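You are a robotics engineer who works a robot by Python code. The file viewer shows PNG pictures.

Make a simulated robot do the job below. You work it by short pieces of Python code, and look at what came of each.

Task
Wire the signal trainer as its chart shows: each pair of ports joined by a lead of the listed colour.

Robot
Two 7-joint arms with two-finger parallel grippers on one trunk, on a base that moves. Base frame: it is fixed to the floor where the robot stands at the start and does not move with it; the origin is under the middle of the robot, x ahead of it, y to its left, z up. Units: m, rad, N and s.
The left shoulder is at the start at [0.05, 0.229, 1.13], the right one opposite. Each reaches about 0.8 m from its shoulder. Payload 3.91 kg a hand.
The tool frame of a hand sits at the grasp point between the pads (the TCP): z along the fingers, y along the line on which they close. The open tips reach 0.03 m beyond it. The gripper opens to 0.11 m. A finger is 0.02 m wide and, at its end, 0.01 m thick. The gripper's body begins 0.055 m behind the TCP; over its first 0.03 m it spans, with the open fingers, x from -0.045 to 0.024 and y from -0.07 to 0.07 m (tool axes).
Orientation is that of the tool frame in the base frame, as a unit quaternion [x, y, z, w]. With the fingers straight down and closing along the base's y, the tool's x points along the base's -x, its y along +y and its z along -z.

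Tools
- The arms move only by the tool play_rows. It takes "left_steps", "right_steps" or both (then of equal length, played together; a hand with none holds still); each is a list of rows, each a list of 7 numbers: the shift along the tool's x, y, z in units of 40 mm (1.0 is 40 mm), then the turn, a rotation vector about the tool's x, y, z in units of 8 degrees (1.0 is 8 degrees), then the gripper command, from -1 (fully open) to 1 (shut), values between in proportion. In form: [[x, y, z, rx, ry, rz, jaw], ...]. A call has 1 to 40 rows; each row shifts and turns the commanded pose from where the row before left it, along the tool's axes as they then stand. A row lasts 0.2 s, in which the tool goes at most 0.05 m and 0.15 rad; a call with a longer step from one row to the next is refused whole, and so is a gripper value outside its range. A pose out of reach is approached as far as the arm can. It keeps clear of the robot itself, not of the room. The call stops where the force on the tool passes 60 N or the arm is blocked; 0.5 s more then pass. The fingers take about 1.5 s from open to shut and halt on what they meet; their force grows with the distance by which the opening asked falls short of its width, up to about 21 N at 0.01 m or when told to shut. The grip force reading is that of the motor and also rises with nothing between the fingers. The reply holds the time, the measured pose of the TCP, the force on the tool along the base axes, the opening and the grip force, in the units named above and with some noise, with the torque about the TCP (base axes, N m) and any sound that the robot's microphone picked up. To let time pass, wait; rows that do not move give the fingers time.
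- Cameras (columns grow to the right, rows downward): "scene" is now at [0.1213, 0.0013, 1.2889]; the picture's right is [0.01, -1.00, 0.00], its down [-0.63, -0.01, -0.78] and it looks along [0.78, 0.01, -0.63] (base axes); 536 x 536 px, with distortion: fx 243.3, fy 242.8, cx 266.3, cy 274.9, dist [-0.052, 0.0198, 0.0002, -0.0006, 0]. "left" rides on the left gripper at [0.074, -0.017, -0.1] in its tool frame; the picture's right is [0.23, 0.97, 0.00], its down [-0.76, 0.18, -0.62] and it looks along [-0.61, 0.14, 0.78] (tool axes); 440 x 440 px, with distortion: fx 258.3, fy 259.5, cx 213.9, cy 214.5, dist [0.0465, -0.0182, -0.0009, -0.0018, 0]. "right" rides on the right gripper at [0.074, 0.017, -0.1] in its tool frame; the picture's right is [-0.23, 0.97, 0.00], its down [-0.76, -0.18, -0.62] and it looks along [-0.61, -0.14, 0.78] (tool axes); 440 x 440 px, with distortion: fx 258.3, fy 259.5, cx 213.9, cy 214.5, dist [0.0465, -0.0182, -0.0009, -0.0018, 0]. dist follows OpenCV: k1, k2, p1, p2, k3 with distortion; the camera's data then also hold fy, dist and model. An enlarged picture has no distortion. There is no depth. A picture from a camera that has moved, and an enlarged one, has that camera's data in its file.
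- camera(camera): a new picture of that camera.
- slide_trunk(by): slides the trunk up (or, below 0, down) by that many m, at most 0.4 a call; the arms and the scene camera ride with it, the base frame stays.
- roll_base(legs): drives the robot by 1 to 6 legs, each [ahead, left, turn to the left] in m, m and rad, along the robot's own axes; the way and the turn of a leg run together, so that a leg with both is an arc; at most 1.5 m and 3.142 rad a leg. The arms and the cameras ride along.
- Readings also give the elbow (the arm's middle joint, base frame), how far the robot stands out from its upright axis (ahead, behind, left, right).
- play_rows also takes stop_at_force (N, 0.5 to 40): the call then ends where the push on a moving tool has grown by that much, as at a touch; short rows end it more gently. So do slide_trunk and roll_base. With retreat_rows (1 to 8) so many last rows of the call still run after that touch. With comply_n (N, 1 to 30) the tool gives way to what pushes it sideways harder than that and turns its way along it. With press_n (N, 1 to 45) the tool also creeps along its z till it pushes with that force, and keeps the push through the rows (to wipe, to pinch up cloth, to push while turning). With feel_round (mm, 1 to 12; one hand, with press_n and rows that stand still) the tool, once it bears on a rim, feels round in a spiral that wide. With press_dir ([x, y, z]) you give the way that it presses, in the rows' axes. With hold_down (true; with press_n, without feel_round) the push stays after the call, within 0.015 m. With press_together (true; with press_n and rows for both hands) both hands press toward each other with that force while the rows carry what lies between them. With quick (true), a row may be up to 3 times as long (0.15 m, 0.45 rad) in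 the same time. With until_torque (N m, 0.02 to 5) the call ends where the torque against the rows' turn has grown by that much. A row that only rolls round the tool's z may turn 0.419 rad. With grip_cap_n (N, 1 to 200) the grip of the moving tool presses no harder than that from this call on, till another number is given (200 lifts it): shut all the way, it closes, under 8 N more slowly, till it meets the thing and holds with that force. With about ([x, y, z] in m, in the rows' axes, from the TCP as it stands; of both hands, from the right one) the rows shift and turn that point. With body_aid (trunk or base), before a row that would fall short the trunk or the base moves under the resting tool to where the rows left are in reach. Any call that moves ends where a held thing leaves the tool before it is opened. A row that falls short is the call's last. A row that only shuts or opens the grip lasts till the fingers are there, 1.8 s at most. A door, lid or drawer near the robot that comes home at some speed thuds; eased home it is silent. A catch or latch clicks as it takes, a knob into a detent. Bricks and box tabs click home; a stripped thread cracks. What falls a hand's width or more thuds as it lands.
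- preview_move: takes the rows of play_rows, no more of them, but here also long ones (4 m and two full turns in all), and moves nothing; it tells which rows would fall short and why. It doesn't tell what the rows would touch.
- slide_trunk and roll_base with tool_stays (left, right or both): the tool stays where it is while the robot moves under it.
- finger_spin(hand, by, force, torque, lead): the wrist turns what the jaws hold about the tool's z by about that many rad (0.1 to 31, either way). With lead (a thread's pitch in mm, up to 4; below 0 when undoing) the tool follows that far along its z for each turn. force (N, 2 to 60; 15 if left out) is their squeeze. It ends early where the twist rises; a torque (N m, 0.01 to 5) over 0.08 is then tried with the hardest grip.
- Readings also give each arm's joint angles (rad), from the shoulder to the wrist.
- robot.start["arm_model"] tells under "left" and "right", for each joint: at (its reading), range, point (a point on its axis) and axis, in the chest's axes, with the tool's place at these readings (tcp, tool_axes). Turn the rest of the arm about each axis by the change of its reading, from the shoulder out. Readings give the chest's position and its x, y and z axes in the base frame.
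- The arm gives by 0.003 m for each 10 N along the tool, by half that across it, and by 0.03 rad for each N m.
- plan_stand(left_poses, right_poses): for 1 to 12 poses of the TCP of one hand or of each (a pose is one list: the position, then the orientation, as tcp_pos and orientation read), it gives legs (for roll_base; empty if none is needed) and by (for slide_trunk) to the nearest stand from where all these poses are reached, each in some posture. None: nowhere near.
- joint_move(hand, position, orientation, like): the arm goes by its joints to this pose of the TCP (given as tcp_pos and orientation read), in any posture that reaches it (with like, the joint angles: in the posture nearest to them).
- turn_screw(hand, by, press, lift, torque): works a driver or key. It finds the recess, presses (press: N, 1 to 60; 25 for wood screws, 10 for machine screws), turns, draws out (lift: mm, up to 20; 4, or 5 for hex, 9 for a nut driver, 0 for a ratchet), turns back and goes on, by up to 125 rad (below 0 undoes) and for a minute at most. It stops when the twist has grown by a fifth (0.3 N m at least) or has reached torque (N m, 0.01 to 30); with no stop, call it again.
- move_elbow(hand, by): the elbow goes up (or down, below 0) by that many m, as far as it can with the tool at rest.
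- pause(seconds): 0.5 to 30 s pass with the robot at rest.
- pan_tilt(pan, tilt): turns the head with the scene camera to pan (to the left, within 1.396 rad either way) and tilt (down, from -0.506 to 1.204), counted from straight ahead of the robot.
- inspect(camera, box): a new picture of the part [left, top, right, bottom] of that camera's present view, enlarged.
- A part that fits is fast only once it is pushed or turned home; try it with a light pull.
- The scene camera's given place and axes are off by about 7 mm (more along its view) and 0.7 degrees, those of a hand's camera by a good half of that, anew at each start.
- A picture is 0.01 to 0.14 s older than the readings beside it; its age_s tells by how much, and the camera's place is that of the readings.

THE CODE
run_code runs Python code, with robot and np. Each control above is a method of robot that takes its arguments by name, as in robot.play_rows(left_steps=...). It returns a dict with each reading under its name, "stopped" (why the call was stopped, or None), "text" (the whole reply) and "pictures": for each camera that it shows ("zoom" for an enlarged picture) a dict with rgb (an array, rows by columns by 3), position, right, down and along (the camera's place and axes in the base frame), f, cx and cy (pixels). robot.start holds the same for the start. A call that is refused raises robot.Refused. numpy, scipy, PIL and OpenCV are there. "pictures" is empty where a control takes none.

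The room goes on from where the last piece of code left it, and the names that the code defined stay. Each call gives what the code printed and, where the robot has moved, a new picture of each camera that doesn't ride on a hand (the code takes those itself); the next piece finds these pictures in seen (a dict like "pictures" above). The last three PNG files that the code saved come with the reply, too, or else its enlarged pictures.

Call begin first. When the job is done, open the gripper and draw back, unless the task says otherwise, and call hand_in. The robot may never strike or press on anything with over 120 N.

Request:
begin()

```text
The code runs in /workdir/runs/start0.
clock: 0.0
left_tcp_pos: [0.2686, 0.1058, 1.2485]
left_orientation: [0.0, 1.0, -0.001, 0.001]
left_wrist_force: [-0.5, 0.3, -0.5]
left_moment: [0.01, 0.0, 0.0]
left_width: 0.1099
left_grip_force: 0.1
left_joint angles: [2.213, 0.545, -1.192, 1.861, 2.379, -1.995, 1.614]
left_elbow: [0.266, 0.375, 1.2999]
right_tcp_pos: [0.4004, -0.1158, 1.2105]
right_orientation: [0.0, 1.0, 0.0, 0.0]
right_wrist_force: [-0.7, 0.3, 0.6]
right_moment: [-0.03, 0.02, -0.02]
right_width: 0.1098
right_grip_force: 0.1
right_joint angles: [2.154, 0.522, -1.468, 1.583, -1.03, 1.93, -1.951]
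right_elbow: [0.2811, -0.3657, 1.2867]
trunk travel left (down, up): [-0.35, 0.153]
robot x, y, heading: [-0.0011, 0.0037, 0.0]
stands out: [0.446, 0.295, 0.44, 0.43]
chest position: [0.0005, 0.0009, 1.1307]
chest axes: [[1.0, 0.0, 0.0], [0.0, 1.0, 0.0], [0.0, 0.0, 1.0]]
head pan, tilt: [0.014, 0.682]
at 0 s; pictures: scene
```

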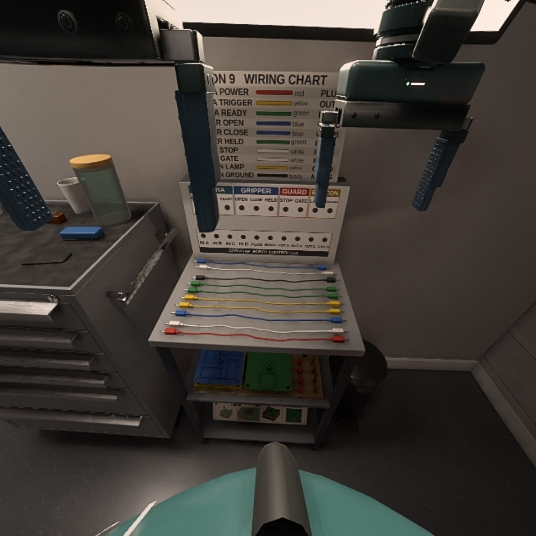

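```python
print(robot.start.keys())
print(robot.start['text'])
print(robot.start['arm_model'])
for k,v in robot.start['pictures'].items():
    print(k,{a:b for a,b in v.items() if a!='rgb'})
r=robot.inspect(camera='scene',box=[170,60,360,250])
r=robot.inspect(camera='scene',box=[150,170,370,390])
print(r['text'])
print({a:b for a,b in r['pictures']['zoom'].items() if a!='rgb'}, r['pictures']['zoom']['rgb'].shape)
```

```text
dict_keys(['stopped', 'text', 'clock', 'left_tcp_pos', 'left_orientation', 'left_wrist_force', 'left_moment', 'left_width', 'left_grip_force', 'left_joint angles', 'left_elbow', 'right_tcp_pos', 'right_orientation', 'right_wrist_force', 'right_moment', 'right_width', 'right_grip_force', 'right_joint angles', 'right_elbow', 'trunk travel left (down, up)', 'robot x, y, heading', 'stands out', 'chest position', 'chest axes', 'head pan, tilt', 'pictures', 'arm_model'])
clock: 0.0
left_tcp_pos: [0.2686, 0.1058, 1.2485]
left_orientation: [0.0, 1.0, -0.001, 0.001]
left_wrist_force: [-0.5, 0.3, -0.5]
left_moment: [0.01, 0.0, 0.0]
left_width: 0.1099
left_grip_force: 0.1
left_joint angles: [2.213, 0.545, -1.192, 1.861, 2.379, -1.995, 1.614]
left_elbow: [0.266, 0.375, 1.2999]
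right_tcp_pos: [0.4004, -0.1158, 1.2105]
right_orientation: [0.0, 1.0, 0.0, 0.0]
right_wrist_force: [-0.7, 0.3, 0.6]
right_moment: [-0.03, 0.02, -0.02]
right_width: 0.1098
right_grip_force: 0.1
right_joint angles: [2.154, 0.522, -1.468, 1.583, -1.03, 1.93, -1.951]
right_elbow: [0.2811, -0.3657, 1.2867]
trunk travel left (down, up): [-0.35, 0.153]
robot x, y, heading: [-0.0011, 0.0037, 0.0]
stands out: [0.446, 0.295, 0.44, 0.43]
chest position: [0.0005, 0.0009, 1.1307]
chest axes: [[1.0, 0.0, 0.0], [0.0, 1.0, 0.0], [0.0, 0.0, 1.0]]
head pan, tilt: [0.014, 0.682]
{'left': {'at': [2.21273, 0.54454, -1.19206, 1.86017, 2.37853, -1.99543, 1.61391], 'range': [[-1.15192, 2.96706], [-0.40143, 2.56563], [-2.56563, 2.56563], [0.03491, 2.51327], [-2.86234, 2.86234], [-2.00713, 2.00713], [-3.00197, 3.00197]], 'point': [[0.05, 0.1646, 0.0], [0.05, 0.229, 0.0], [0.1137, 0.2772, 0.0476], [0.2657, 0.3737, 0.1704], [0.2761, 0.2918, 0.2233], [0.2683, 0.1062, 0.3077], [0.2682, 0.1061, 0.2527]], 'axis': [[0.0, -1.0, 0.0], [-0.5987, 0.0, 0.801], [-0.6851, -0.518, -0.5121], [0.7097, -0.3163, -0.6295], [0.0383, 0.9095, -0.4138], [-0.9991, 0.0423, 0.0005], [0.0006, 0.002, 1.0]], 'slides': [False, False, False, False, False, False, False], 'tcp': [0.2682, 0.1058, 0.1177], 'tool_axes': [[-1.0, -0.0009, 0.0006], [-0.0009, 1.0, -0.002], [-0.0006, -0.002, -1.0]]}, 'right': {'at': [2.15409, 0.52116, -1.46782, 1.58284, -1.03009, 1.93086, -1.95058], 'range': [[-1.15192, 2.96706], [-0.40143, 2.56563], [-2.56563, 2.56563], [0.03491, 2.51327], [-2.86234, 2.86234], [-2.00713, 2.00713], [-3.00197, 3.00197]], 'point': [[0.05, -0.1646, 0.0], [0.05, -0.229, 0.0], [0.1173, -0.2753, 0.0444], [0.2815, -0.3661, 0.1552], [0.3295, -0.2925, 0.1987], [0.4005, -0.1153, 0.2707], [0.4005, -0.1152, 0.2157]], 'axis': [[0.0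, -1.0, 0.0], [0.5507, 0.0, -0.8347], [0.7239, -0.4979, 0.4776], [-0.5905, -0.0892, 0.8021], [0.348, 0.8686, 0.3528], [-0.9282, 0.372, -0.0002], [0.0004, 0.0004, -1.0]], 'slides': [False, False, False, False, False, False, False], 'tcp': [0.4006, -0.1152, 0.0807], 'tool_axes': [[-1.0, 0.0014, -0.0004], [0.0014, 1.0, 0.0004], [0.0004, 0.0004, -1.0]]}}
scene {'position': array([0.1213, 0.0013, 1.2889]), 'right': array([ 0.0147, -0.9999,  0.    ]), 'down': array([-0.6301, -0.0093, -0.7765]), 'along': array([ 0.7764,  0.0114, -0.6301]), 'f': 243.3, 'cx': 266.3, 'cy': 274.9, 'fy': 242.8, 'dist': array([-0.052 ,  0.0198,  0.0002, -0.0006,  0.    ]), 'model': 'radial', 'age_s': 0.019}
right {'position': array([ 0.3275, -0.0965,  1.3108]), 'right': array([2.285e-01, 9.735e-01, 1.000e-04]), 'down': array([ 0.7605, -0.1786,  0.6243]), 'along': array([ 0.6078, -0.1427, -0.7812]), 'f': 258.3, 'cx': 213.9, 'cy': 214.5, 'fy': 259.5, 'dist': array([ 0.0465, -0.0182, -0.0009, -0.0018,  0.    ]), 'model': 'radial', 'age_s': 0.043}
left {'position': array([0.1945, 0.0879, 1.3494]), 'right': array([-0.2289,  0.9734, -0.0013]), 'down': array([0.7614, 0.1798, 0.6228]), 'along': array([ 0.6065,  0.1416, -0.7824]), 'f': 258.3, 'cx': 213.9, 'cy': 214.5, 'fy': 259.5, 'dist': array([ 0.0465, -0.0182, -0.0009, -0.0018,  0.    ]), 'model': 'radial', 'age_s': 0.046}
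2.39 times; it has an f, cx and cy of its own
{'position': array([0.1213, 0.0013, 1.2889]), 'right': array([ 0.0147, -0.9999,  0.    ]), 'down': array([-0.6301, -0.0093, -0.7765]), 'along': array([ 0.7764,  0.0114, -0.6301]), 'f': 580.3, 'cx': 283.1, 'cy': 255.5, 'age_s': 0.019} (536, 536, 3)
at 0 s; pictures: 002_zoom.png, 003_zoom.png
```

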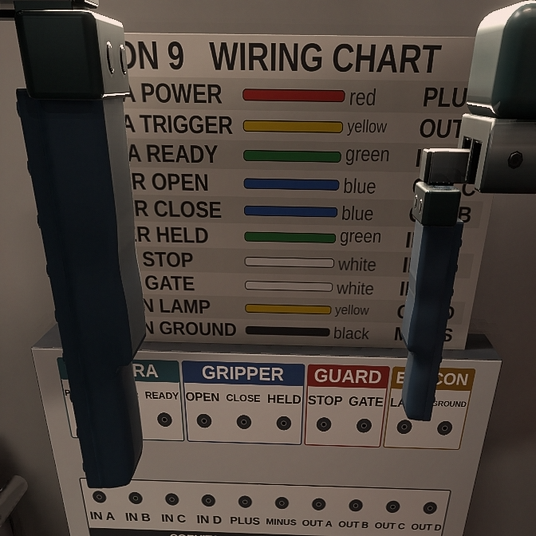

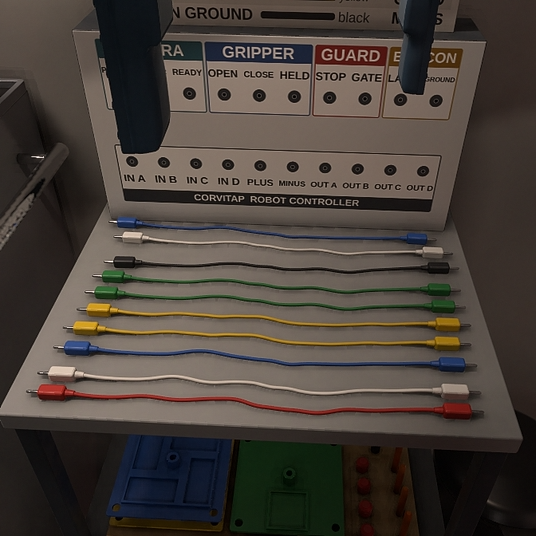

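```python
from scipy.spatial.transform import Rotation as Rot
import cv2, time
from PIL import Image
S={'last':robot.start}
def upd(r):
    if 'left_tcp_pos' in r or 'right_tcp_pos' in r:
        S['last']={**S['last'],**r}
    return r
def pose(h):
    r=S['last']; return np.array(r[h+'_tcp_pos'],float), Rot.from_quat(r[h+'_orientation'])
def brief(r,hs=('left','right')):
    s='t=%s stop=%s'%(r.get('clock'),r.get('stopped'))
    for h in hs:
        if h+'_tcp_pos' in r:
            s+='\n %s p=%s q=%s F=%s M=%s w=%s g=%s'%(h,r[h+'_tcp_pos'],r[h+'_orientation'],r[h+'_wrist_force'],r[h+'_moment'],r[h+'_width'],r[h+'_grip_force'])
    print(s)
JAW={'left':-1.0,'right':-1.0}
def mkrows(p0,R0,p1,R1,jaw,step=0.04,astep=0.13,n=None):
    d=np.asarray(p1)-p0; rv=(R0.inv()*R1).as_rotvec()
    if n is None: n=max(1,int(np.ceil(max(np.linalg.norm(d)/step,np.linalg.norm(rv)/astep))))
    rows=[]
    for i in range(n):
        Ri=R0*Rot.from_rotvec(rv*i/n)
        t=Ri.inv().apply(d/n)/0.04
        rows.append([*map(float,t),*map(float,rv/n/np.radians(8)),float(jaw)])
    return rows
def nrows(h,p1,R1,step=0.04,astep=0.13):
    p0,R0=pose(h)
    return len(mkrows(p0,R0,p1,R1,0,step,astep))
Rdown=Rot.from_quat([0,1,0,0])
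pl,Rl=pose('left'); pr,Rr=pose('right')
a=mkrows(pl,Rl,[0.30,0.32,1.2],Rdown,-1,n=8); b=mkrows(pr,Rr,[0.30,-0.32,1.2],Rdown,-1,n=8)
print(robot.preview_move(left_steps=a,right_steps=b)['text'])
r=upd(robot.play_rows(left_steps=a,right_steps=b)); print(r['text'])
z1=robot.inspect(camera='scene',box=[170,60,360,250])
z2=robot.inspect(camera='scene',box=[175,165,355,275])
```

```text
every row is in reach
clock: 2.1
left_tcp_pos: [0.3006, 0.3214, 1.1997]
left_orientation: [0.0, 1.0, -0.003, -0.001]
left_wrist_force: [-0.8, -0.8, -0.3]
left_moment: [-0.02, 0.02, -0.02]
left_width: 0.1099
left_grip_force: 0.1
left_joint angles: [2.717, 1.187, -1.976, 1.963, 2.234, -2.019, 0.846]
left_elbow: [0.1125, 0.5087, 1.2499]
right_tcp_pos: [0.3002, -0.3198, 1.2017]
right_orientation: [-0.001, 1.0, 0.001, 0.0]
right_wrist_force: [-0.4, 1.0, 0.7]
right_moment: [0.01, 0.02, -0.01]
right_width: 0.1098
right_grip_force: 0.1
right_joint angles: [2.726, 1.18, -1.984, 1.963, -0.904, 2.014, -2.293]
right_elbow: [0.1107, -0.509, 1.2502]
left joints allow a turn about the tool's z of: [3.84, -2.094]
right joints allow a turn about the tool's z of: [5.236, -0.698]
trunk travel left (down, up): [-0.35, 0.153]
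robot x, y, heading: [-0.0011, 0.0037, 0.0]
stands out: [0.348, 0.295, 0.577, 0.577]
chest position: [0.0007, 0.0009, 1.1303]
chest axes: [[1.0, 0.0, -0.0003], [0.0, 1.0, 0.0], [0.0003, 0.0, 1.0]]
head pan, tilt: [0.014, 0.682]
at 2 s; pictures: scene, 006_zoom.png, 007_zoom.png
```

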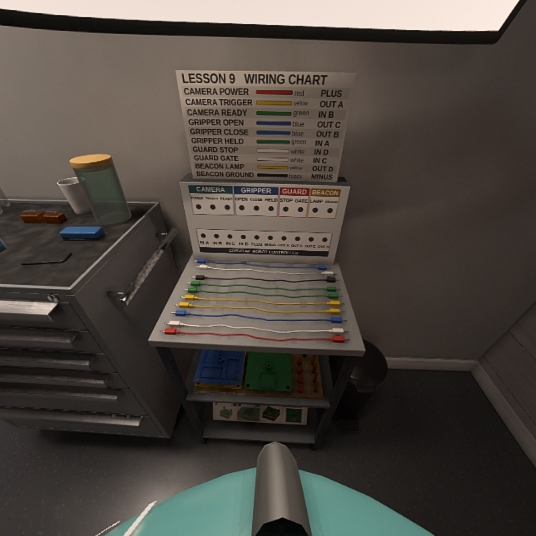

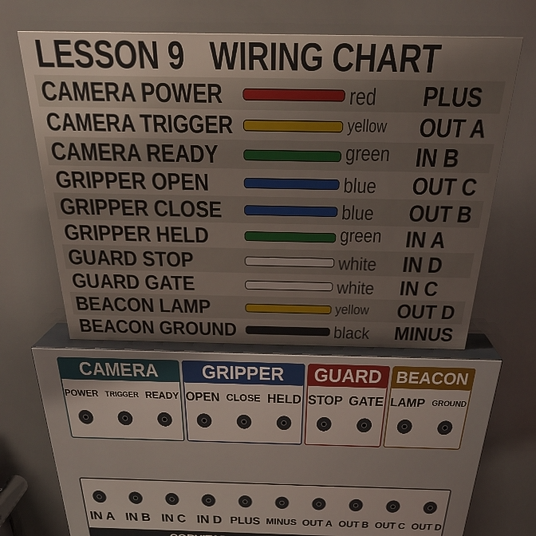

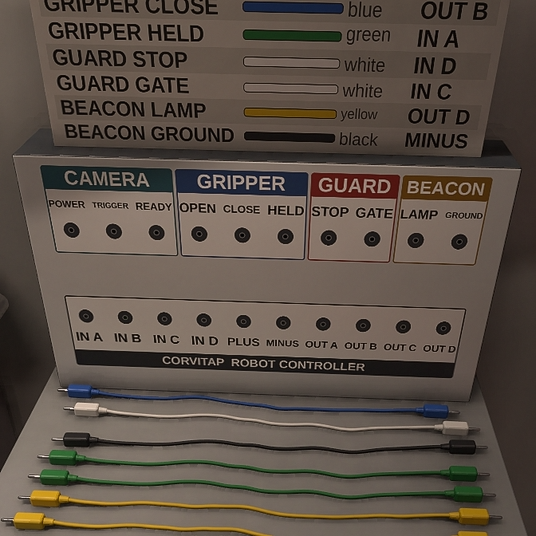

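```python
def save(name,img): Image.fromarray(np.ascontiguousarray(img)).save(name)
def cam(h):
    r=robot.camera(camera=h); upd(r); return r['pictures'][h]
def ray(p,uv):
    uv=np.array(uv,float).reshape(-1,1,2)
    K=np.array([[p['f'],0,p['cx']],[0,p.get('fy',p['f']),p['cy']],[0,0,1]])
    n=cv2.undistortPoints(uv,K,np.array(p.get('dist',np.zeros(5)),float)).reshape(-1,2)
    d=n[:,:1]*p['right']+n[:,1:]*p['down']+p['along']
    return d/np.linalg.norm(d,axis=1,keepdims=True)
def proj(p,X):
    X=np.array(X,float).reshape(-1,3)-p['position']
    c=np.stack([X@p['right'],X@p['down'],X@p['along']],1)
    K=np.array([[p['f'],0,p['cx']],[0,p.get('fy',p['f']),p['cy']],[0,0,1]])
    return cv2.projectPoints(c,np.zeros(3),np.zeros(3),K,np.array(p.get('dist',np.zeros(5)),float))[0].reshape(-1,2)
def tri(obs):
    A=np.zeros((3,3));b=np.zeros(3)
    for p,uv in obs:
        d=ray(p,uv)[0];M=np.eye(3)-np.outer(d,d);A+=M;b+=M@p['position']
    X=np.linalg.solve(A,b)
    return X,[np.round(proj(p,X)[0]-uv,1) for p,uv in obs]
def onz(p,uv,z):
    d=ray(p,uv);t=(z-p['position'][2])/d[:,2];return p['position']+d*t[:,None]
np.set_printoptions(precision=4,suppress=True,linewidth=160)
Z2=z2['pictures']['zoom']
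cl=cam('left');cr=cam('right')
r=robot.camera(camera='left');print(r['text'],r.keys())
save('l.png',cv2.resize(cl['rgb'],None,fx=2,fy=2,interpolation=cv2.INTER_CUBIC));save('r.png',cv2.resize(cr['rgb'],None,fx=2,fy=2,interpolation=cv2.INTER_CUBIC))
```

```text
taken dict_keys(['stopped', 'text', 'taken', 'pictures'])
at 2 s; pictures: l.png, r.png
```

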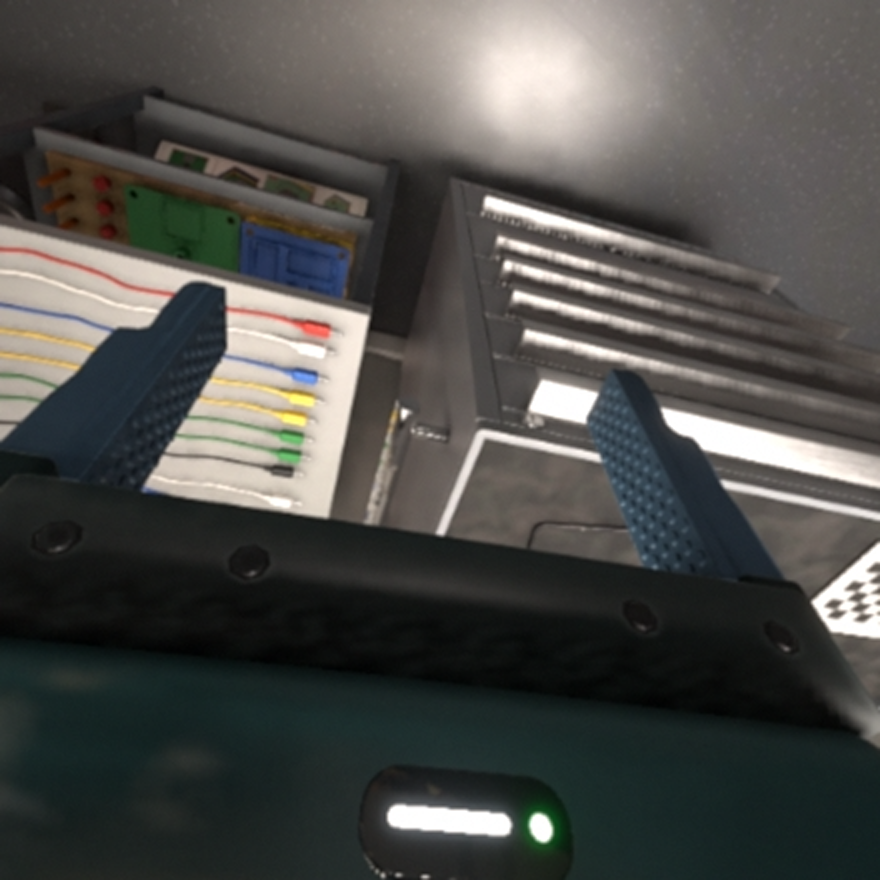

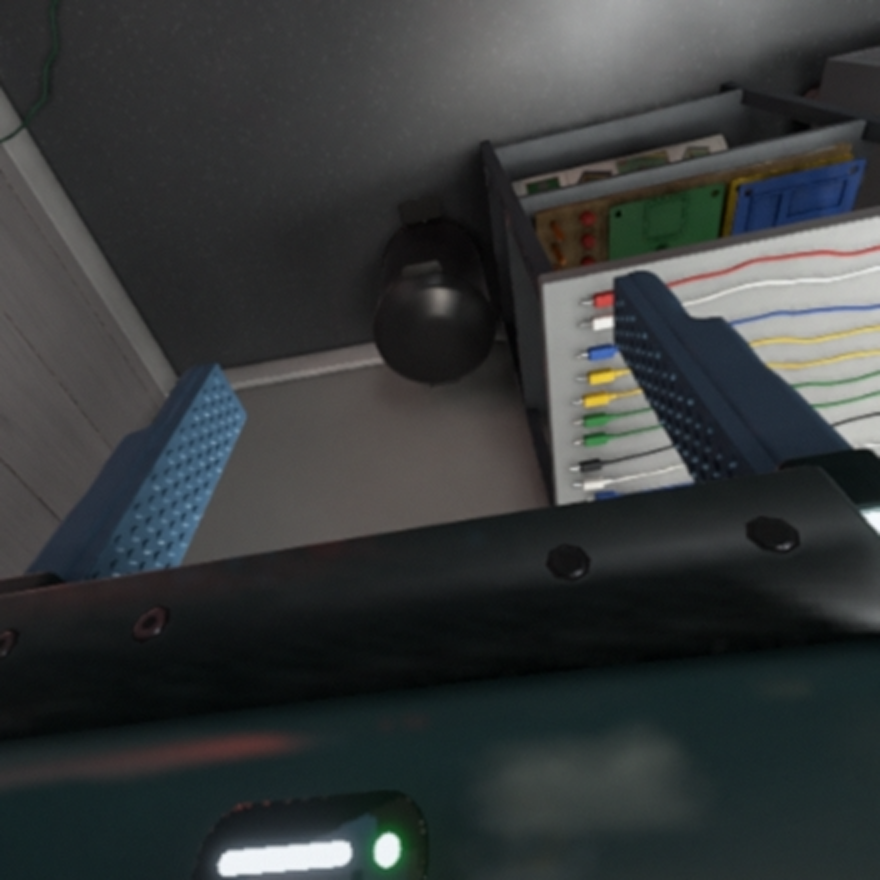

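```python
sc=seen['scene'] if 'scene' in seen else None
sc=cam('scene')
Z=robot.inspect(camera='scene',box=[145,170,370,390])['pictures']['zoom']
print(tri([(sc,(148.5,339.5)),(cl,(372/2,305/2))]))
print(tri([(sc,(365.5,351)),(cr,(542/2,277/2))]))
print('red L',tri([(sc,(170,331)),(cl,(315/2,329/2))]))
print('red R',tri([(sc,(339,338.5)),(cr,(604/2,300/2))]))
print('blk L',tri([(sc,(200,277.5)),(cl,(282/2,471/2))]))
print('blk R',tri([(sc,(331,280)),(cr,(590/2,466/2))]))
```

```text
(array([0.4743, 0.2975, 0.7909]), [array([-0.4,  0.7]), array([-0.4,  0.8])])
(array([ 0.46  , -0.2332,  0.7801]), [array([-0.1, -0.3]), array([-0.2, -0.4])])
red L (array([0.5011, 0.2457, 0.8033]), [array([ 0.9, -2.2]), array([ 1.2, -2.4])])
red R (array([ 0.4947, -0.174 ,  0.7864]), [array([-0.5, -1.3]), array([-0.7, -1.5])])
blk L (array([0.7231, 0.2221, 0.7946]), [array([ 0.5, -1.9]), array([ 1. , -2.2])])
blk R (array([ 0.7272, -0.1978,  0.7858]), [array([-0.4, -1.9]), array([-1. , -2.2])])
at 2 s; pictures: 013_zoom.png
```

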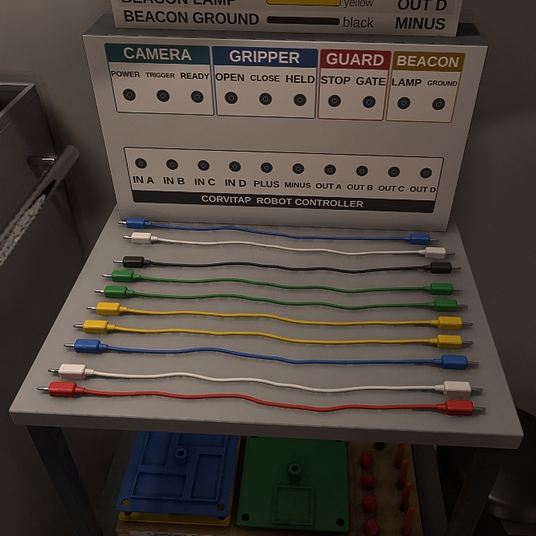

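```python
Z=robot.inspect(camera='scene',box=[175,165,355,275])['pictures']['zoom']
B=onz(Z,[(55,369),(469,400)],0.785);print(B)
def onplane(p,uv,P0,n):
    d=ray(p,uv);t=((P0-p['position'])@n)/(d@n);return p['position']+d*t[:,None]
u=B[0]-B[1];u/=np.linalg.norm(u);n=np.cross(u,[0,0,1]);print(n)
print(onplane(Z,[(14,156),(520,170),(71,230),(113,232),(459,241),(86,317),(125,318),(443,328)],B[0],n))
print(onz(Z,[(60,391),(68,391),(91,391),(100,392),(424,409),(448,411),(459,412)],0.79))
```

```text
[[ 0.8628  0.2846  0.785 ]
 [ 0.8048 -0.2227  0.785 ]]
[ 0.9935 -0.1135  0.    ]
[[ 0.8618  0.276   1.0478]
 [ 0.8047 -0.2237  1.0557]
 [ 0.8565  0.2299  0.9711]
 [ 0.8512  0.1831  0.9714]
 [ 0.8098 -0.1792  0.982 ]
 [ 0.8567  0.2313  0.8634]
 [ 0.8513  0.1839  0.8656]
 [ 0.8098 -0.1785  0.88  ]]
[[ 0.8089  0.2641  0.79  ]
 [ 0.8091  0.2546  0.79  ]
 [ 0.8095  0.2271  0.79  ]
 [ 0.8076  0.216   0.79  ]
 [ 0.7797 -0.165   0.79  ]
 [ 0.7763 -0.192   0.79  ]
 [ 0.7746 -0.2043  0.79  ]]
at 2 s; pictures: 014_zoom.png
```

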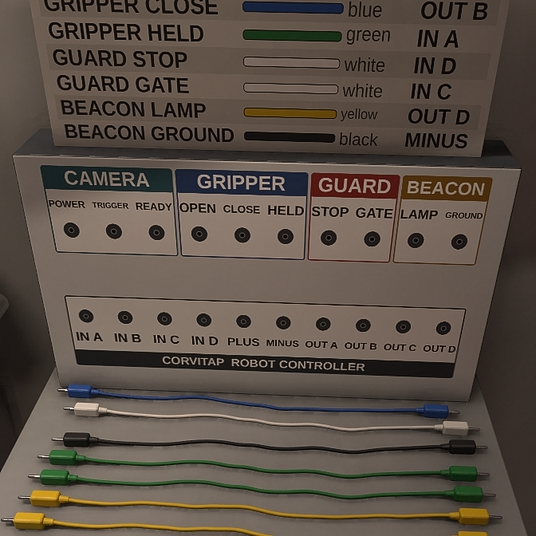

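```python
def go(h,p1,R1=None,jaw=None,step=0.04,astep=0.13,n=None,hold=0,**kw):
    p0,R0=pose(h)
    if R1 is None: R1=R0
    if jaw is not None: JAW[h]=jaw
    rows=mkrows(p0,R0,np.array(p1,float),R1,JAW[h],step,astep,n)+[[0,0,0,0,0,0,JAW[h]]]*hold
    r=None
    for i in range(0,len(rows),40):
        r=upd(robot.play_rows(**{h+'_steps':rows[i:i+40]},**kw))
        if r['stopped']: print('STOP',r['stopped']); break
    return r
# look back/down with right hand: pitch fingers a little backwards
R1=Rot.from_euler('y',25,degrees=True)*Rdown
p0,R0=pose('right')
rows=mkrows(p0,R0,np.array([0.30,-0.32,1.1]),R1,-1)
print(robot.preview_move(right_steps=rows)['text'])
r=upd(robot.pan_tilt(pan=0.9,tilt=0.15)); print(r['text'][:50])
c1=cam('scene')
r=upd(robot.pan_tilt(pan=0.0,tilt=1.2)); 
c2=cam('scene')
save('a.png',cv2.resize(c1['rgb'],None,fx=1.6,fy=1.6,interpolation=cv2.INTER_CUBIC))
```

```text
every row is in reach
clock: 3.7
left_tcp_pos: [0.2996, 0.3203, 1.1999]
at 5 s; pictures: scene, a.png
```

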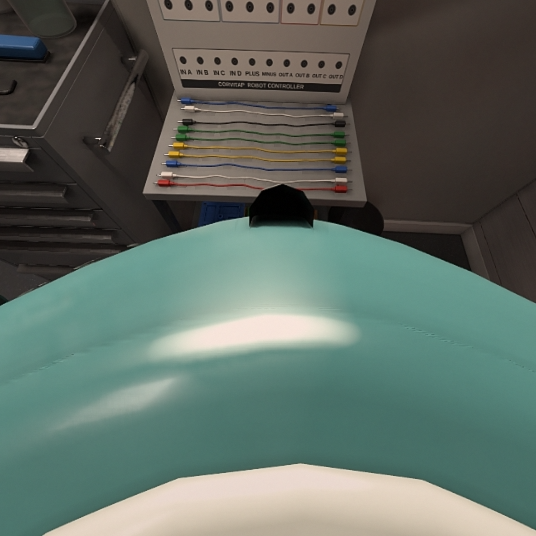

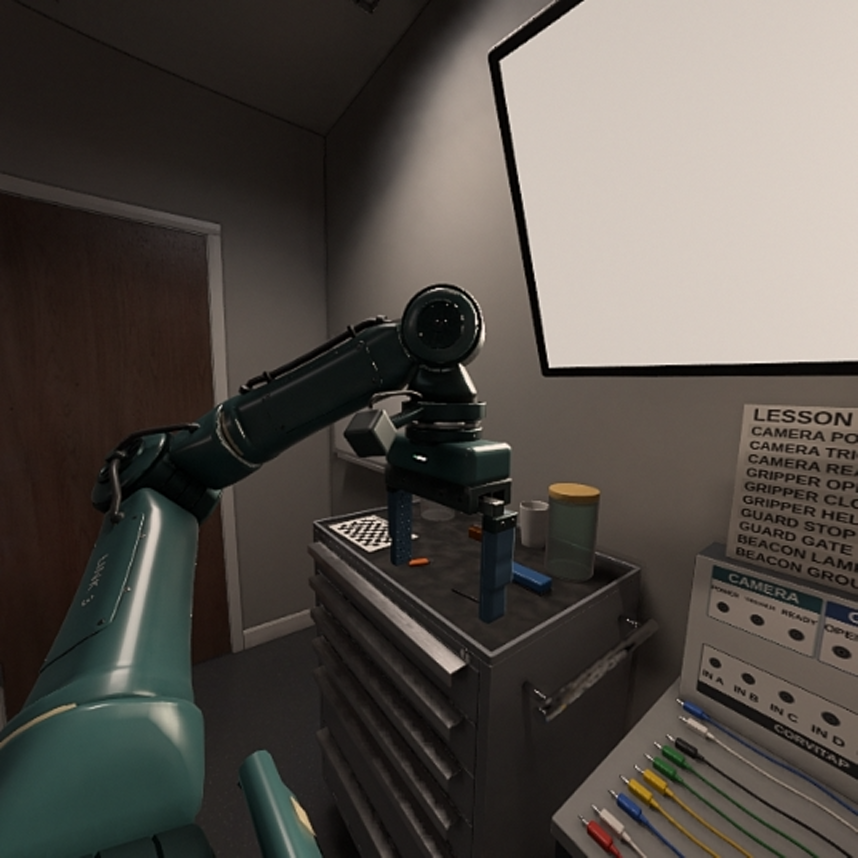

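```python
r=upd(robot.pan_tilt(pan=0.9,tilt=0.15))
zg=robot.inspect(camera='scene',box=[185,230,355,400])['pictures']['zoom']
save('a.png',cv2.resize(np.clip(255*(zg['rgb']/255.)**0.6,0,255).astype(np.uint8),None,fx=1.6,fy=1.6,interpolation=cv2.INTER_CUBIC))
print(proj(zg,[pose('left')[0]])*1.6)
r=go('right',[0.28,-0.32,1.1],Rot.from_euler('z',-20,degrees=True)*Rot.from_euler('y',15,degrees=True)*Rdown); brief(r); print(r['stands out'])
c=cam('right'); save('b.png',cv2.resize(c['rgb'],None,fx=2,fy=2,interpolation=cv2.INTER_CUBIC))
r=upd(robot.pan_tilt(pan=0.0,tilt=0.68))
```

```text
[[456.8564 556.021 ]]
t=8.3 stop=None
 left p=[0.2995, 0.3204, 1.1999] q=[0.0, 1.0, -0.001, 0.0] F=[0.0, -0.2, 0.4] M=[0.02, -0.03, 0.03] w=0.1099 g=0.0
 right p=[0.2793, -0.3204, 1.099] q=[0.175, 0.976, 0.021, -0.129] F=[0.8, -0.1, 0.9] M=[-0.01, 0.04, -0.01] w=0.1098 g=0.1
[0.38, 0.295, 0.577, 0.593]
at 10 s; pictures: scene, a.png, b.png
```

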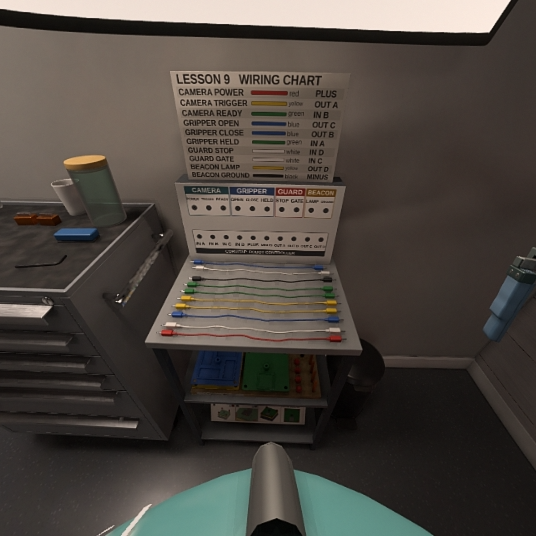

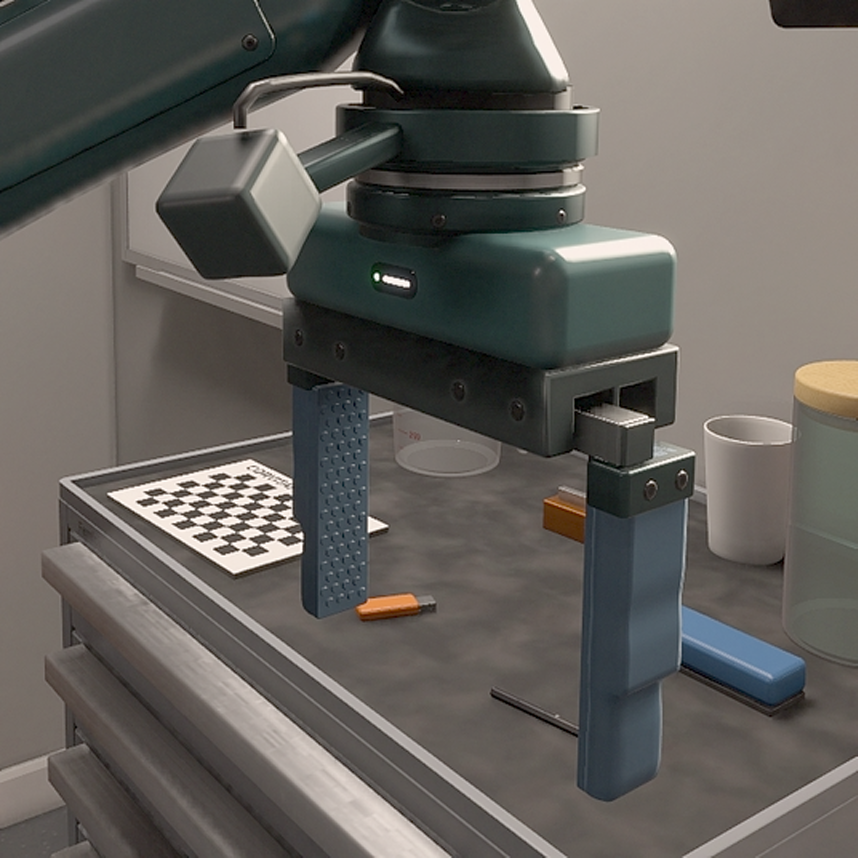

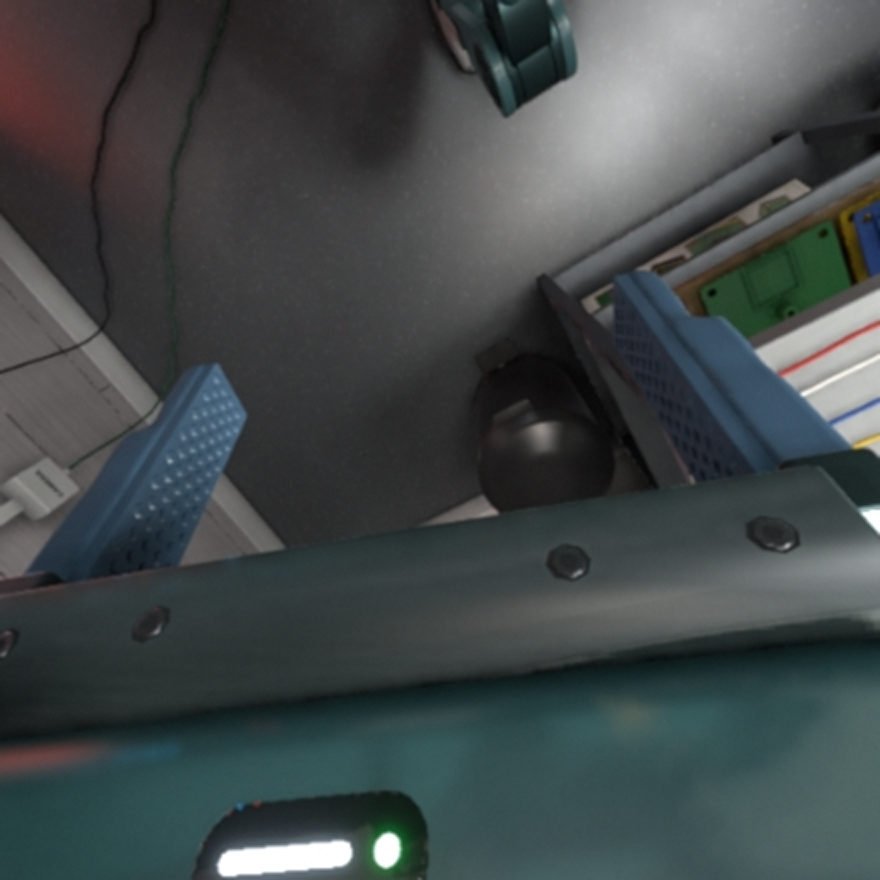

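```python
r=go('right',[0.25,-0.32,1.15],Rdown); 
r=go('left',[0.28,0.32,1.15],Rot.from_euler('z',-100,degrees=True)*Rot.from_euler('y',-10,degrees=True)*Rdown); brief(r); print(r['stands out'])
ck=cam('left'); save('b.png',cv2.resize(np.clip(255*(ck['rgb']/255.)**0.7,0,255).astype(np.uint8),None,fx=2,fy=2,interpolation=cv2.INTER_CUBIC))
print(tri([(c,(575/2,75/2)),(c,(575/2,75/2+1))])[0])
```

```text
t=14.4 stop=None
 left p=[0.2791, 0.3196, 1.1483] q=[0.763, 0.64, -0.067, 0.057] F=[-0.5, 0.5, -1.0] M=[-0.01, 0.0, -0.01] w=0.1099 g=0.0
 right p=[0.2508, -0.3201, 1.1495] q=[0.0, 1.0, 0.003, -0.001] F=[-0.3, -0.5, -0.7] M=[-0.03, 0.01, -0.01] w=0.1098 g=0.0
[0.352, 0.295, 0.595, 0.595]
[ 0.2423 -0.2863  1.2134]
at 14 s; pictures: scene, b.png
```

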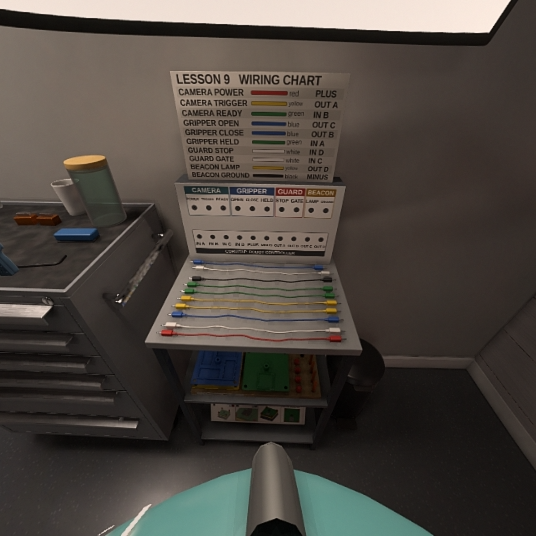

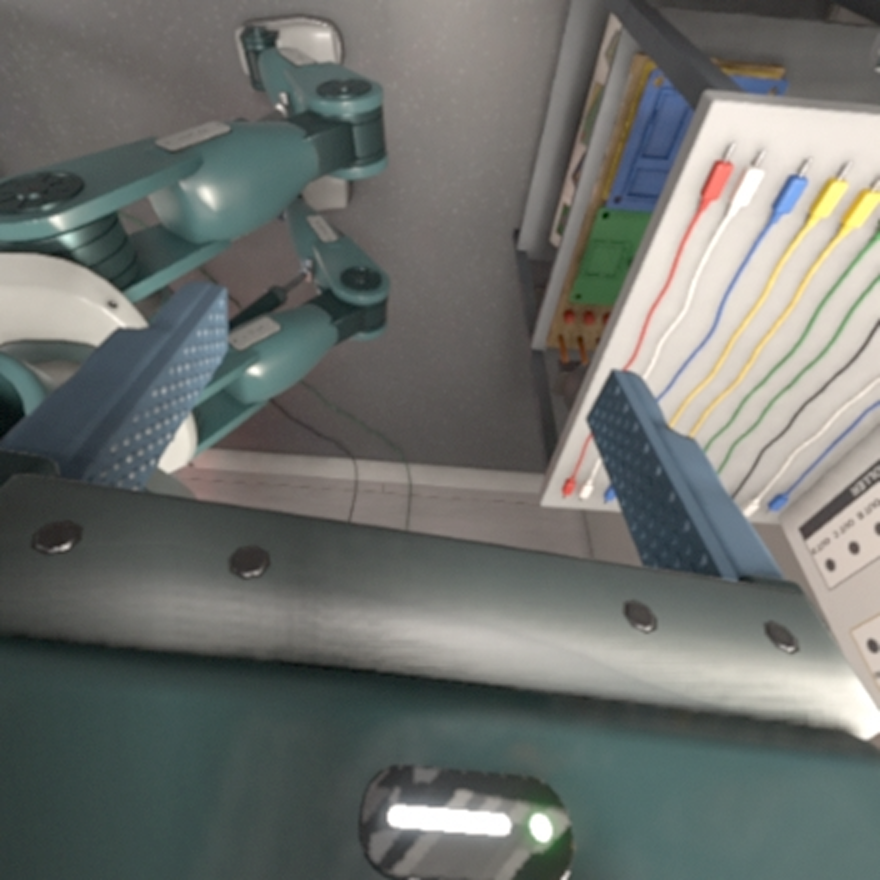

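```python
sc=seen['scene']
print('knee',tri([(c,(575/2,72/2)),(ck,(388/2,283/2))]))
print('knee',tri([(c,(508/2,115/2)),(ck,(386/2,328/2))]))
print('FL corner',tri([(sc,(145.5,341.5)),(ck,(706/2,95/2)),(cl,(372/2,305/2))]))
print('FR corner',tri([(ck,(543/2,505/2)),(cr,(542/2,277/2))]))
print('panel R bottom',tri([(ck,(783/2,513/2)),(Z,(469,400))]))
print('cab corner',tri([(cl,(482/2,428/2)),(c1,(490/1.6,655/1.6)),(sc,(64,290))]))
print('cab rear',tri([(c1,(640/1.6,567/1.6)),(sc,(155,203))]))
print('jar top',tri([(c1,(574/1.6,490/1.6)),(sc,(85,160))]))
print('handle',tri([(c1,(545/1.6,715/1.6)),(sc,(122,305))]))
print('foot',onz(ck,[(343/2,45/2)],0.03), 'table leg',onz(ck,[(517/2,232/2)],0.0))
```

```text
knee (array([ 0.2034, -0.1032,  0.4458]), [array([0.1, 0.4]), array([-0.3, -0. ])])
knee (array([ 0.1986, -0.193 ,  0.4551]), [array([0.4, 0.8]), array([-0.6, -0.1])])
FL corner (array([0.4711, 0.2955, 0.7942]), [array([-0.8,  0.9]), array([ 1.8, -0.7]), array([-1.3, -0.1])])
FR corner (array([ 0.4612, -0.2347,  0.7957]), [array([-2.1, -1. ]), array([0.5, 3.4])])
panel R bottom (array([ 0.8186, -0.2264,  0.7841]), [array([-2.2, -2. ]), array([ 0.7, -6.2])])
cab corner (array([0.4718, 0.4065, 0.9631]), [array([ 0.8, -1.9]), array([ 1.3, -2.3]), array([0.4, 1.2])])
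cab rear (array([0.9486, 0.3999, 0.9453]), [array([ 1.1, -1. ]), array([-0.6,  1.3])])
jar top (array([0.8016, 0.4846, 1.1276]), [array([ 1.1, -1.1]), array([-0.7,  1.8])])
handle (array([0.5267, 0.3499, 0.8664]), [array([ 0.1, -0.1]), array([-0. ,  0.1])])
foot [[0.0847 0.1316 0.03  ]] table leg [[ 0.486 -0.225  0.   ]]
at 14 s; pictures: none, as the robot has not moved
```

```python
from scipy.optimize import least_squares
AM=robot.start['arm_model']
def fk(h,q,full=False):
    m=AM[h];R=np.eye(3);t=np.zeros(3);pts=[]
    for i in range(7):
        a=np.array(m['axis'][i]);a=a/np.linalg.norm(a);p=np.array(m['point'][i])
        pts.append(R@p+t)
        Ri=cv2.Rodrigues(a*(q[i]-m['at'][i]))[0]
        t=R@(p-Ri@p)+t;R=R@Ri
    P=R@np.array(m['tcp'])+t;Rt=R@np.array(m['tool_axes']).T
    return (P,Rt,np.array(pts)) if full else (P,Rt)
for h in('left','right'):
    P,Rt=fk(h,S['last'][h+'_joint angles']);print(P+S['last']['chest position'],pose(h)[0],Rot.from_matrix(Rt).as_quat(),pose(h)[1].as_quat())
def ik(h,p,R,chest,q0,w=1e-3):
    rg=np.array(AM[h]['range']);lo=rg[:,0]+0.03;hi=rg[:,1]-0.03
    Rm=R.as_matrix();pc=np.array(p)-chest
    q0=np.clip(q0,lo+1e-4,hi-1e-4)
    def f(q):
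        P,Rt=fk(h,q);return np.r_[P-pc,0.2*cv2.Rodrigues(Rt.T@Rm)[0].ravel(),w*(q-q0)]
    s=least_squares(f,q0,bounds=(lo,hi),max_nfev=60)
    return s.x,np.linalg.norm(s.fun[:6])
def toolR(yaw,tilt):  # heading of the plug (deg, from +x to +y), tilt of the fingers from vertical toward heading
    return Rot.from_euler('z',yaw,degrees=True)*Rot.from_euler('y',-tilt,degrees=True)*Rdown
rng=np.random.default_rng(0)
def iks(h,p,R,chest,n=12):
    rg=np.array(AM[h]['range']);out=[]
    for i in range(n):
        q0=np.array([rng.uniform(0.3,2.2),rng.uniform(0,1.2),rng.uniform(-1.8,0.3),1.2,rng.uniform(-2.5,2.5),rng.uniform(-1.5,1.5),rng.uniform(-2.5,2.5)])
        q,e=ik(h,p,R,chest,q0)
        if e<1.5e-3: out.append(q)
    return out
chest=np.array([0.19,0.025,1.13])
for h,pp,yaw in[('left',(0.5,0.24,0.792),90),('left',(0.78,0.24,0.792),90),('right',(0.5,-0.18,0.792),-90),('right',(0.75,-0.18,0.792),-90),('left',(0.82,0.0,0.87),-4),('right',(0.82,0.1,0.975),-4)]:
    R=toolR(yaw,45);p=np.array(pp)-R.apply([0,0,0.022])
    print(h,pp)
    for q in iks(h,p,R,chest,8): print('  ',np.round(q,2),np.round(fk(h,q,True)[2][3]+chest,2))
```

```text
[0.28   0.3209 1.1502] [0.2791 0.3196 1.1483] [ 0.7636  0.6397 -0.0665  0.0566] [ 0.7632  0.6402 -0.067   0.057 ]
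[ 0.2507 -0.3189  1.15  ] [ 0.2508 -0.3201  1.1495] [-0.001   1.      0.0025 -0.0012] [ 0.     1.     0.003 -0.001]
left (0.5, 0.24, 0.792)
   [ 1.59  0.28 -2.28  2.01 -1.71  1.71  0.21] [0.54 0.33 1.12]
   [-0.12 -0.33 -0.36  2.01  1.9   1.98 -1.76] [0.22 0.15 0.84]
   [ 1.35  0.43 -2.01  2.01 -1.9   1.98  0.14] [0.52 0.37 1.06]
   [ 1.59  0.28 -2.27  2.01 -1.71  1.71  0.21] [0.54 0.33 1.12]
   [-0.14 -0.37 -0.34  2.01  1.87  1.94 -1.77] [0.22 0.14 0.84]
   [-0.14 -0.37 -0.33  2.01 -1.28 -1.94  1.37] [0.22 0.14 0.84]
left (0.78, 0.24, 0.792)
   [ 1.15  0.   -1.28  0.6  -2.7   1.82 -1.01] [0.53 0.24 1.01]
   [ 1.16  0.   -1.32  0.6   0.49 -1.81  2.14] [0.53 0.24 1.01]
   [ 0.97 -0.15 -0.48  0.6  -0.43 -1.82  1.88] [0.5  0.2  0.97]
   [ 1.03 -0.07 -0.81  0.6  -0.07 -1.84  1.98] [0.51 0.22 0.98]
   [ 0.98 -0.13 -0.57  0.6  -0.33 -1.83  1.91] [0.5  0.2  0.97]
   [ 1.24  0.01 -1.59  0.6   0.77 -1.76  2.21] [0.53 0.24 1.03]
right (0.5, -0.18, 0.792)
   [-0.13 -0.37 -0.36  1.99  1.86  1.96 -1.75] [ 0.22 -0.08  0.84]
   [ 1.35  0.39 -2.01  1.99 -1.88  1.98  0.16] [ 0.52 -0.31  1.06]
   [ 1.35  0.39 -2.01  1.99 -1.88  1.98  0.16] [ 0.52 -0.31  1.06]
   [-0.13 -0.36 -0.37  1.99 -1.27 -1.97  1.4 ] [ 0.22 -0.09  0.84]
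   [ 1.83 -0.01 -2.54  1.99 -1.46  1.35  0.22] [ 0.54 -0.19  1.19]
   [ 1.73  0.12 -2.42  1.99 -1.57  1.51  0.23] [ 0.55 -0.23  1.16]
   [-0.13 -0.37 -0.36  1.99  1.86  1.96 -1.75] [ 0.22 -0.08  0.84]
right (0.75, -0.18, 0.792)
   [ 1.45  0.05 -2.13  0.86  1.34 -1.66  2.46] [ 0.55 -0.2   1.08]
   [ 1.12  0.1  -1.35  0.86  0.53 -1.94  2.25] [ 0.52 -0.22  1.  ]
   [ 0.77 -0.37  0.07  0.86 -1.1  -1.76  1.65] [ 0.46 -0.09  0.94]
   [ 1.03  0.07 -1.12  0.86  0.27 -1.98  2.15] [ 0.51 -0.21  0.98]
   [ 0.86 -0.07 -0.63  0.86  2.83  1.97 -1.24] [ 0.48 -0.17  0.94]
   [ 1.58 -0.08 -2.54  0.86 -1.41  1.47 -0.67] [ 0.55 -0.17  1.12]
   [ 1.03  0.07 -1.12  0.86  0.27 -1.98  2.15] [ 0.51 -0.21  0.98]
left (0.82, 0.0, 0.87)
   [ 0.84 -0.05 -0.83  1.32  0.04 -1.35  0.77] [0.48 0.22 0.93]
   [ 1.62  0.08 -2.01  1.32 -2.29  0.98 -1.57] [0.55 0.26 1.14]
   [ 0.62 -0.36 -0.36  1.32 -0.36 -1.29  0.38] [0.42 0.14 0.91]
   [ 1.01  0.07 -1.1   1.32  0.26 -1.32  0.99] [0.51 0.26 0.97]
   [ 0.64 -0.31 -0.42  1.32  2.83  1.31 -2.72] [0.43 0.15 0.91]
   [ 0.62 -0.37 -0.35  1.32 -0.37 -1.29  0.36] [0.42 0.14 0.91]
   [ 0.98  0.06 -1.07  1.32  0.24 -1.33  0.96] [0.5  0.26 0.97]
   [ 1.57  0.1  -1.95  1.32  0.82 -1.01  1.53] [0.55 0.27 1.12]
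right (0.82, 0.1, 0.975)
   [ 1.07 -0.27 -0.78  1.15 -0.02 -1.58  0.86] [ 0.5  -0.11  1.  ]
   [ 1.65 -0.07 -1.7   1.15  0.92 -1.3   1.43] [ 0.55 -0.16  1.15]
   [ 1.84 -0.13 -2.01  1.15 -1.95  1.12 -1.6 ] [ 0.54 -0.15  1.2 ]
   [ 1.63 -0.07 -1.68  1.15 -2.25  1.31 -1.72] [ 0.55 -0.16  1.15]
   [ 1.42 -0.08 -1.37  1.15 -2.54  1.46 -1.88] [ 0.54 -0.16  1.09]
   [ 1.92 -0.17 -2.13  1.15  1.31 -1.04  1.57] [ 0.53 -0.14  1.22]
   [ 1.4  -0.08 -1.33  1.15  0.56 -1.47  1.24] [ 0.54 -0.16  1.08]
at 14 s; pictures: none, as the robot has not moved
```

```python
r=go('left',[0.28,0.27,1.15],toolR(0,20));r=go('right',[0.28,-0.27,1.15],toolR(0,20))
r=upd(robot.roll_base(legs=[[0.19,0.022,0]]));print(r['text'])
r=upd(robot.pan_tilt(pan=0.0,tilt=0.78))
```

```text
clock: 24.6
left_tcp_pos: [0.4602, 0.2921, 1.1513]
left_orientation: [-0.001, 0.985, -0.001, 0.173]
left_wrist_force: [-0.2, -0.1, -0.3]
left_moment: [-0.01, -0.01, -0.01]
left_width: 0.1099
left_grip_force: 0.0
left_joint angles: [2.662, 1.312, -1.805, 2.389, 2.056, -1.765, 1.105]
left_elbow: [0.2776, 0.5437, 1.2164]
right_tcp_pos: [0.4601, -0.2494, 1.1507]
right_orientation: [-0.001, 0.985, 0.0, 0.174]
right_wrist_force: [-0.8, -0.2, 0.4]
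right_moment: [0.0, 0.0, 0.02]
right_width: 0.1098
right_grip_force: 0.1
right_joint angles: [2.686, 1.309, -1.829, 2.395, -1.082, 1.758, -2.037]
right_elbow: [0.2796, -0.5032, 1.2188]
trunk travel left (down, up): [-0.351, 0.152]
robot x, y, heading: [0.1801, 0.0222, 0.001]
stands out: [0.303, 0.295, 0.586, 0.586]
chest position: [0.1803, 0.0216, 1.1315]
chest axes: [[1.0, 0.0, 0.0], [0.0, 1.0, 0.0], [0.0, 0.0, 1.0]]
head pan, tilt: [0.0, 0.681]
stops so far: 1
stopped in leg 1: the robot was blocked (the scanner: something stands in the base's way); the commanded pose is now the measured one
at 26 s; pictures: scene
```

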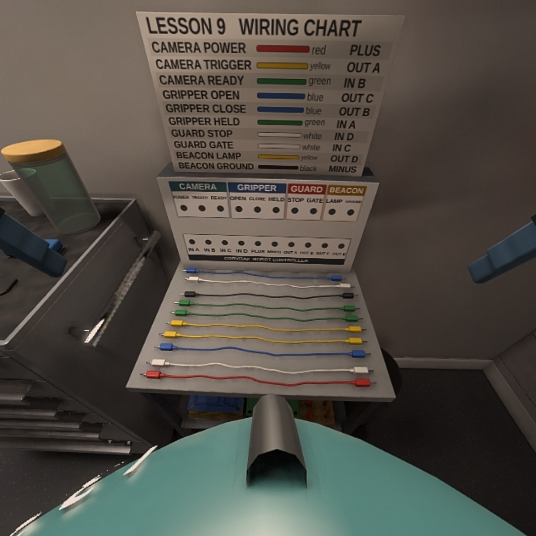

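```python
def big(p,s=2,g=1.0,rot=False):
    im=p['rgb']
    if g!=1: im=np.clip(255*(im/255.)**g,0,255).astype(np.uint8)
    im=cv2.resize(im,None,fx=s,fy=s,interpolation=cv2.INTER_CUBIC)
    return im[::-1,::-1] if rot else im
def prev(h,p1,R1):
    p0,R0=pose(h);return robot.preview_move(**{h+'_steps':mkrows(p0,R0,np.array(p1,float),R1,JAW[h])[:40]})['text']
print(prev('left',[0.66,0.12,1.02],toolR(0,45)),prev('right',[0.64,-0.10,1.02],toolR(0,45)))
r=go('left',[0.66,0.12,1.02],toolR(0,45),hold=2);r=go('right',[0.64,-0.10,1.02],toolR(0,45),hold=2);print(r['text'])
cl=cam('left');cr=cam('right');save('l.png',big(cl));save('r.png',big(cr))
```

```text
every row is in reach every row is in reach
clock: 30.0
left_tcp_pos: [0.66, 0.1206, 1.0189]
left_orientation: [-0.001, 0.924, 0.001, 0.382]
left_wrist_force: [0.2, -0.7, -0.1]
left_mean force: [-0.19, -0.39, 0.0]
left_moment: [-0.04, 0.01, -0.05]
left_width: 0.1099
left_grip_force: 0.0
left_joint angles: [2.1, 0.541, -2.051, 2.155, 1.019, -1.218, 1.772]
left_elbow: [0.4706, 0.3914, 1.2606]
right_tcp_pos: [0.6393, -0.1004, 1.0194]
right_orientation: [0.001, 0.925, -0.002, 0.38]
right_wrist_force: [0.6, -0.3, 0.0]
right_mean force: [0.52, 0.17, -0.24]
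right_moment: [0.02, 0.01, -0.01]
right_width: 0.1098
right_grip_force: 0.1
right_joint angles: [2.126, 0.623, -2.068, 2.255, -2.14, 1.236, -1.361]
right_elbow: [0.4563, -0.3747, 1.2627]
right joints allow a turn about the tool's z of: [5.236, -1.92]
trunk travel left (down, up): [-0.351, 0.152]
robot x, y, heading: [0.1801, 0.0222, 0.001]
stands out: [0.509, 0.295, 0.442, 0.464]
chest position: [0.1798, 0.0212, 1.1305]
chest axes: [[1.0, 0.0, -0.0002], [0.0, 1.0, -0.0002], [0.0002, 0.0002, 1.0]]
head pan, tilt: [0.0, 0.782]
stops so far: 1
at 30 s; pictures: scene, l.png, r.png
```

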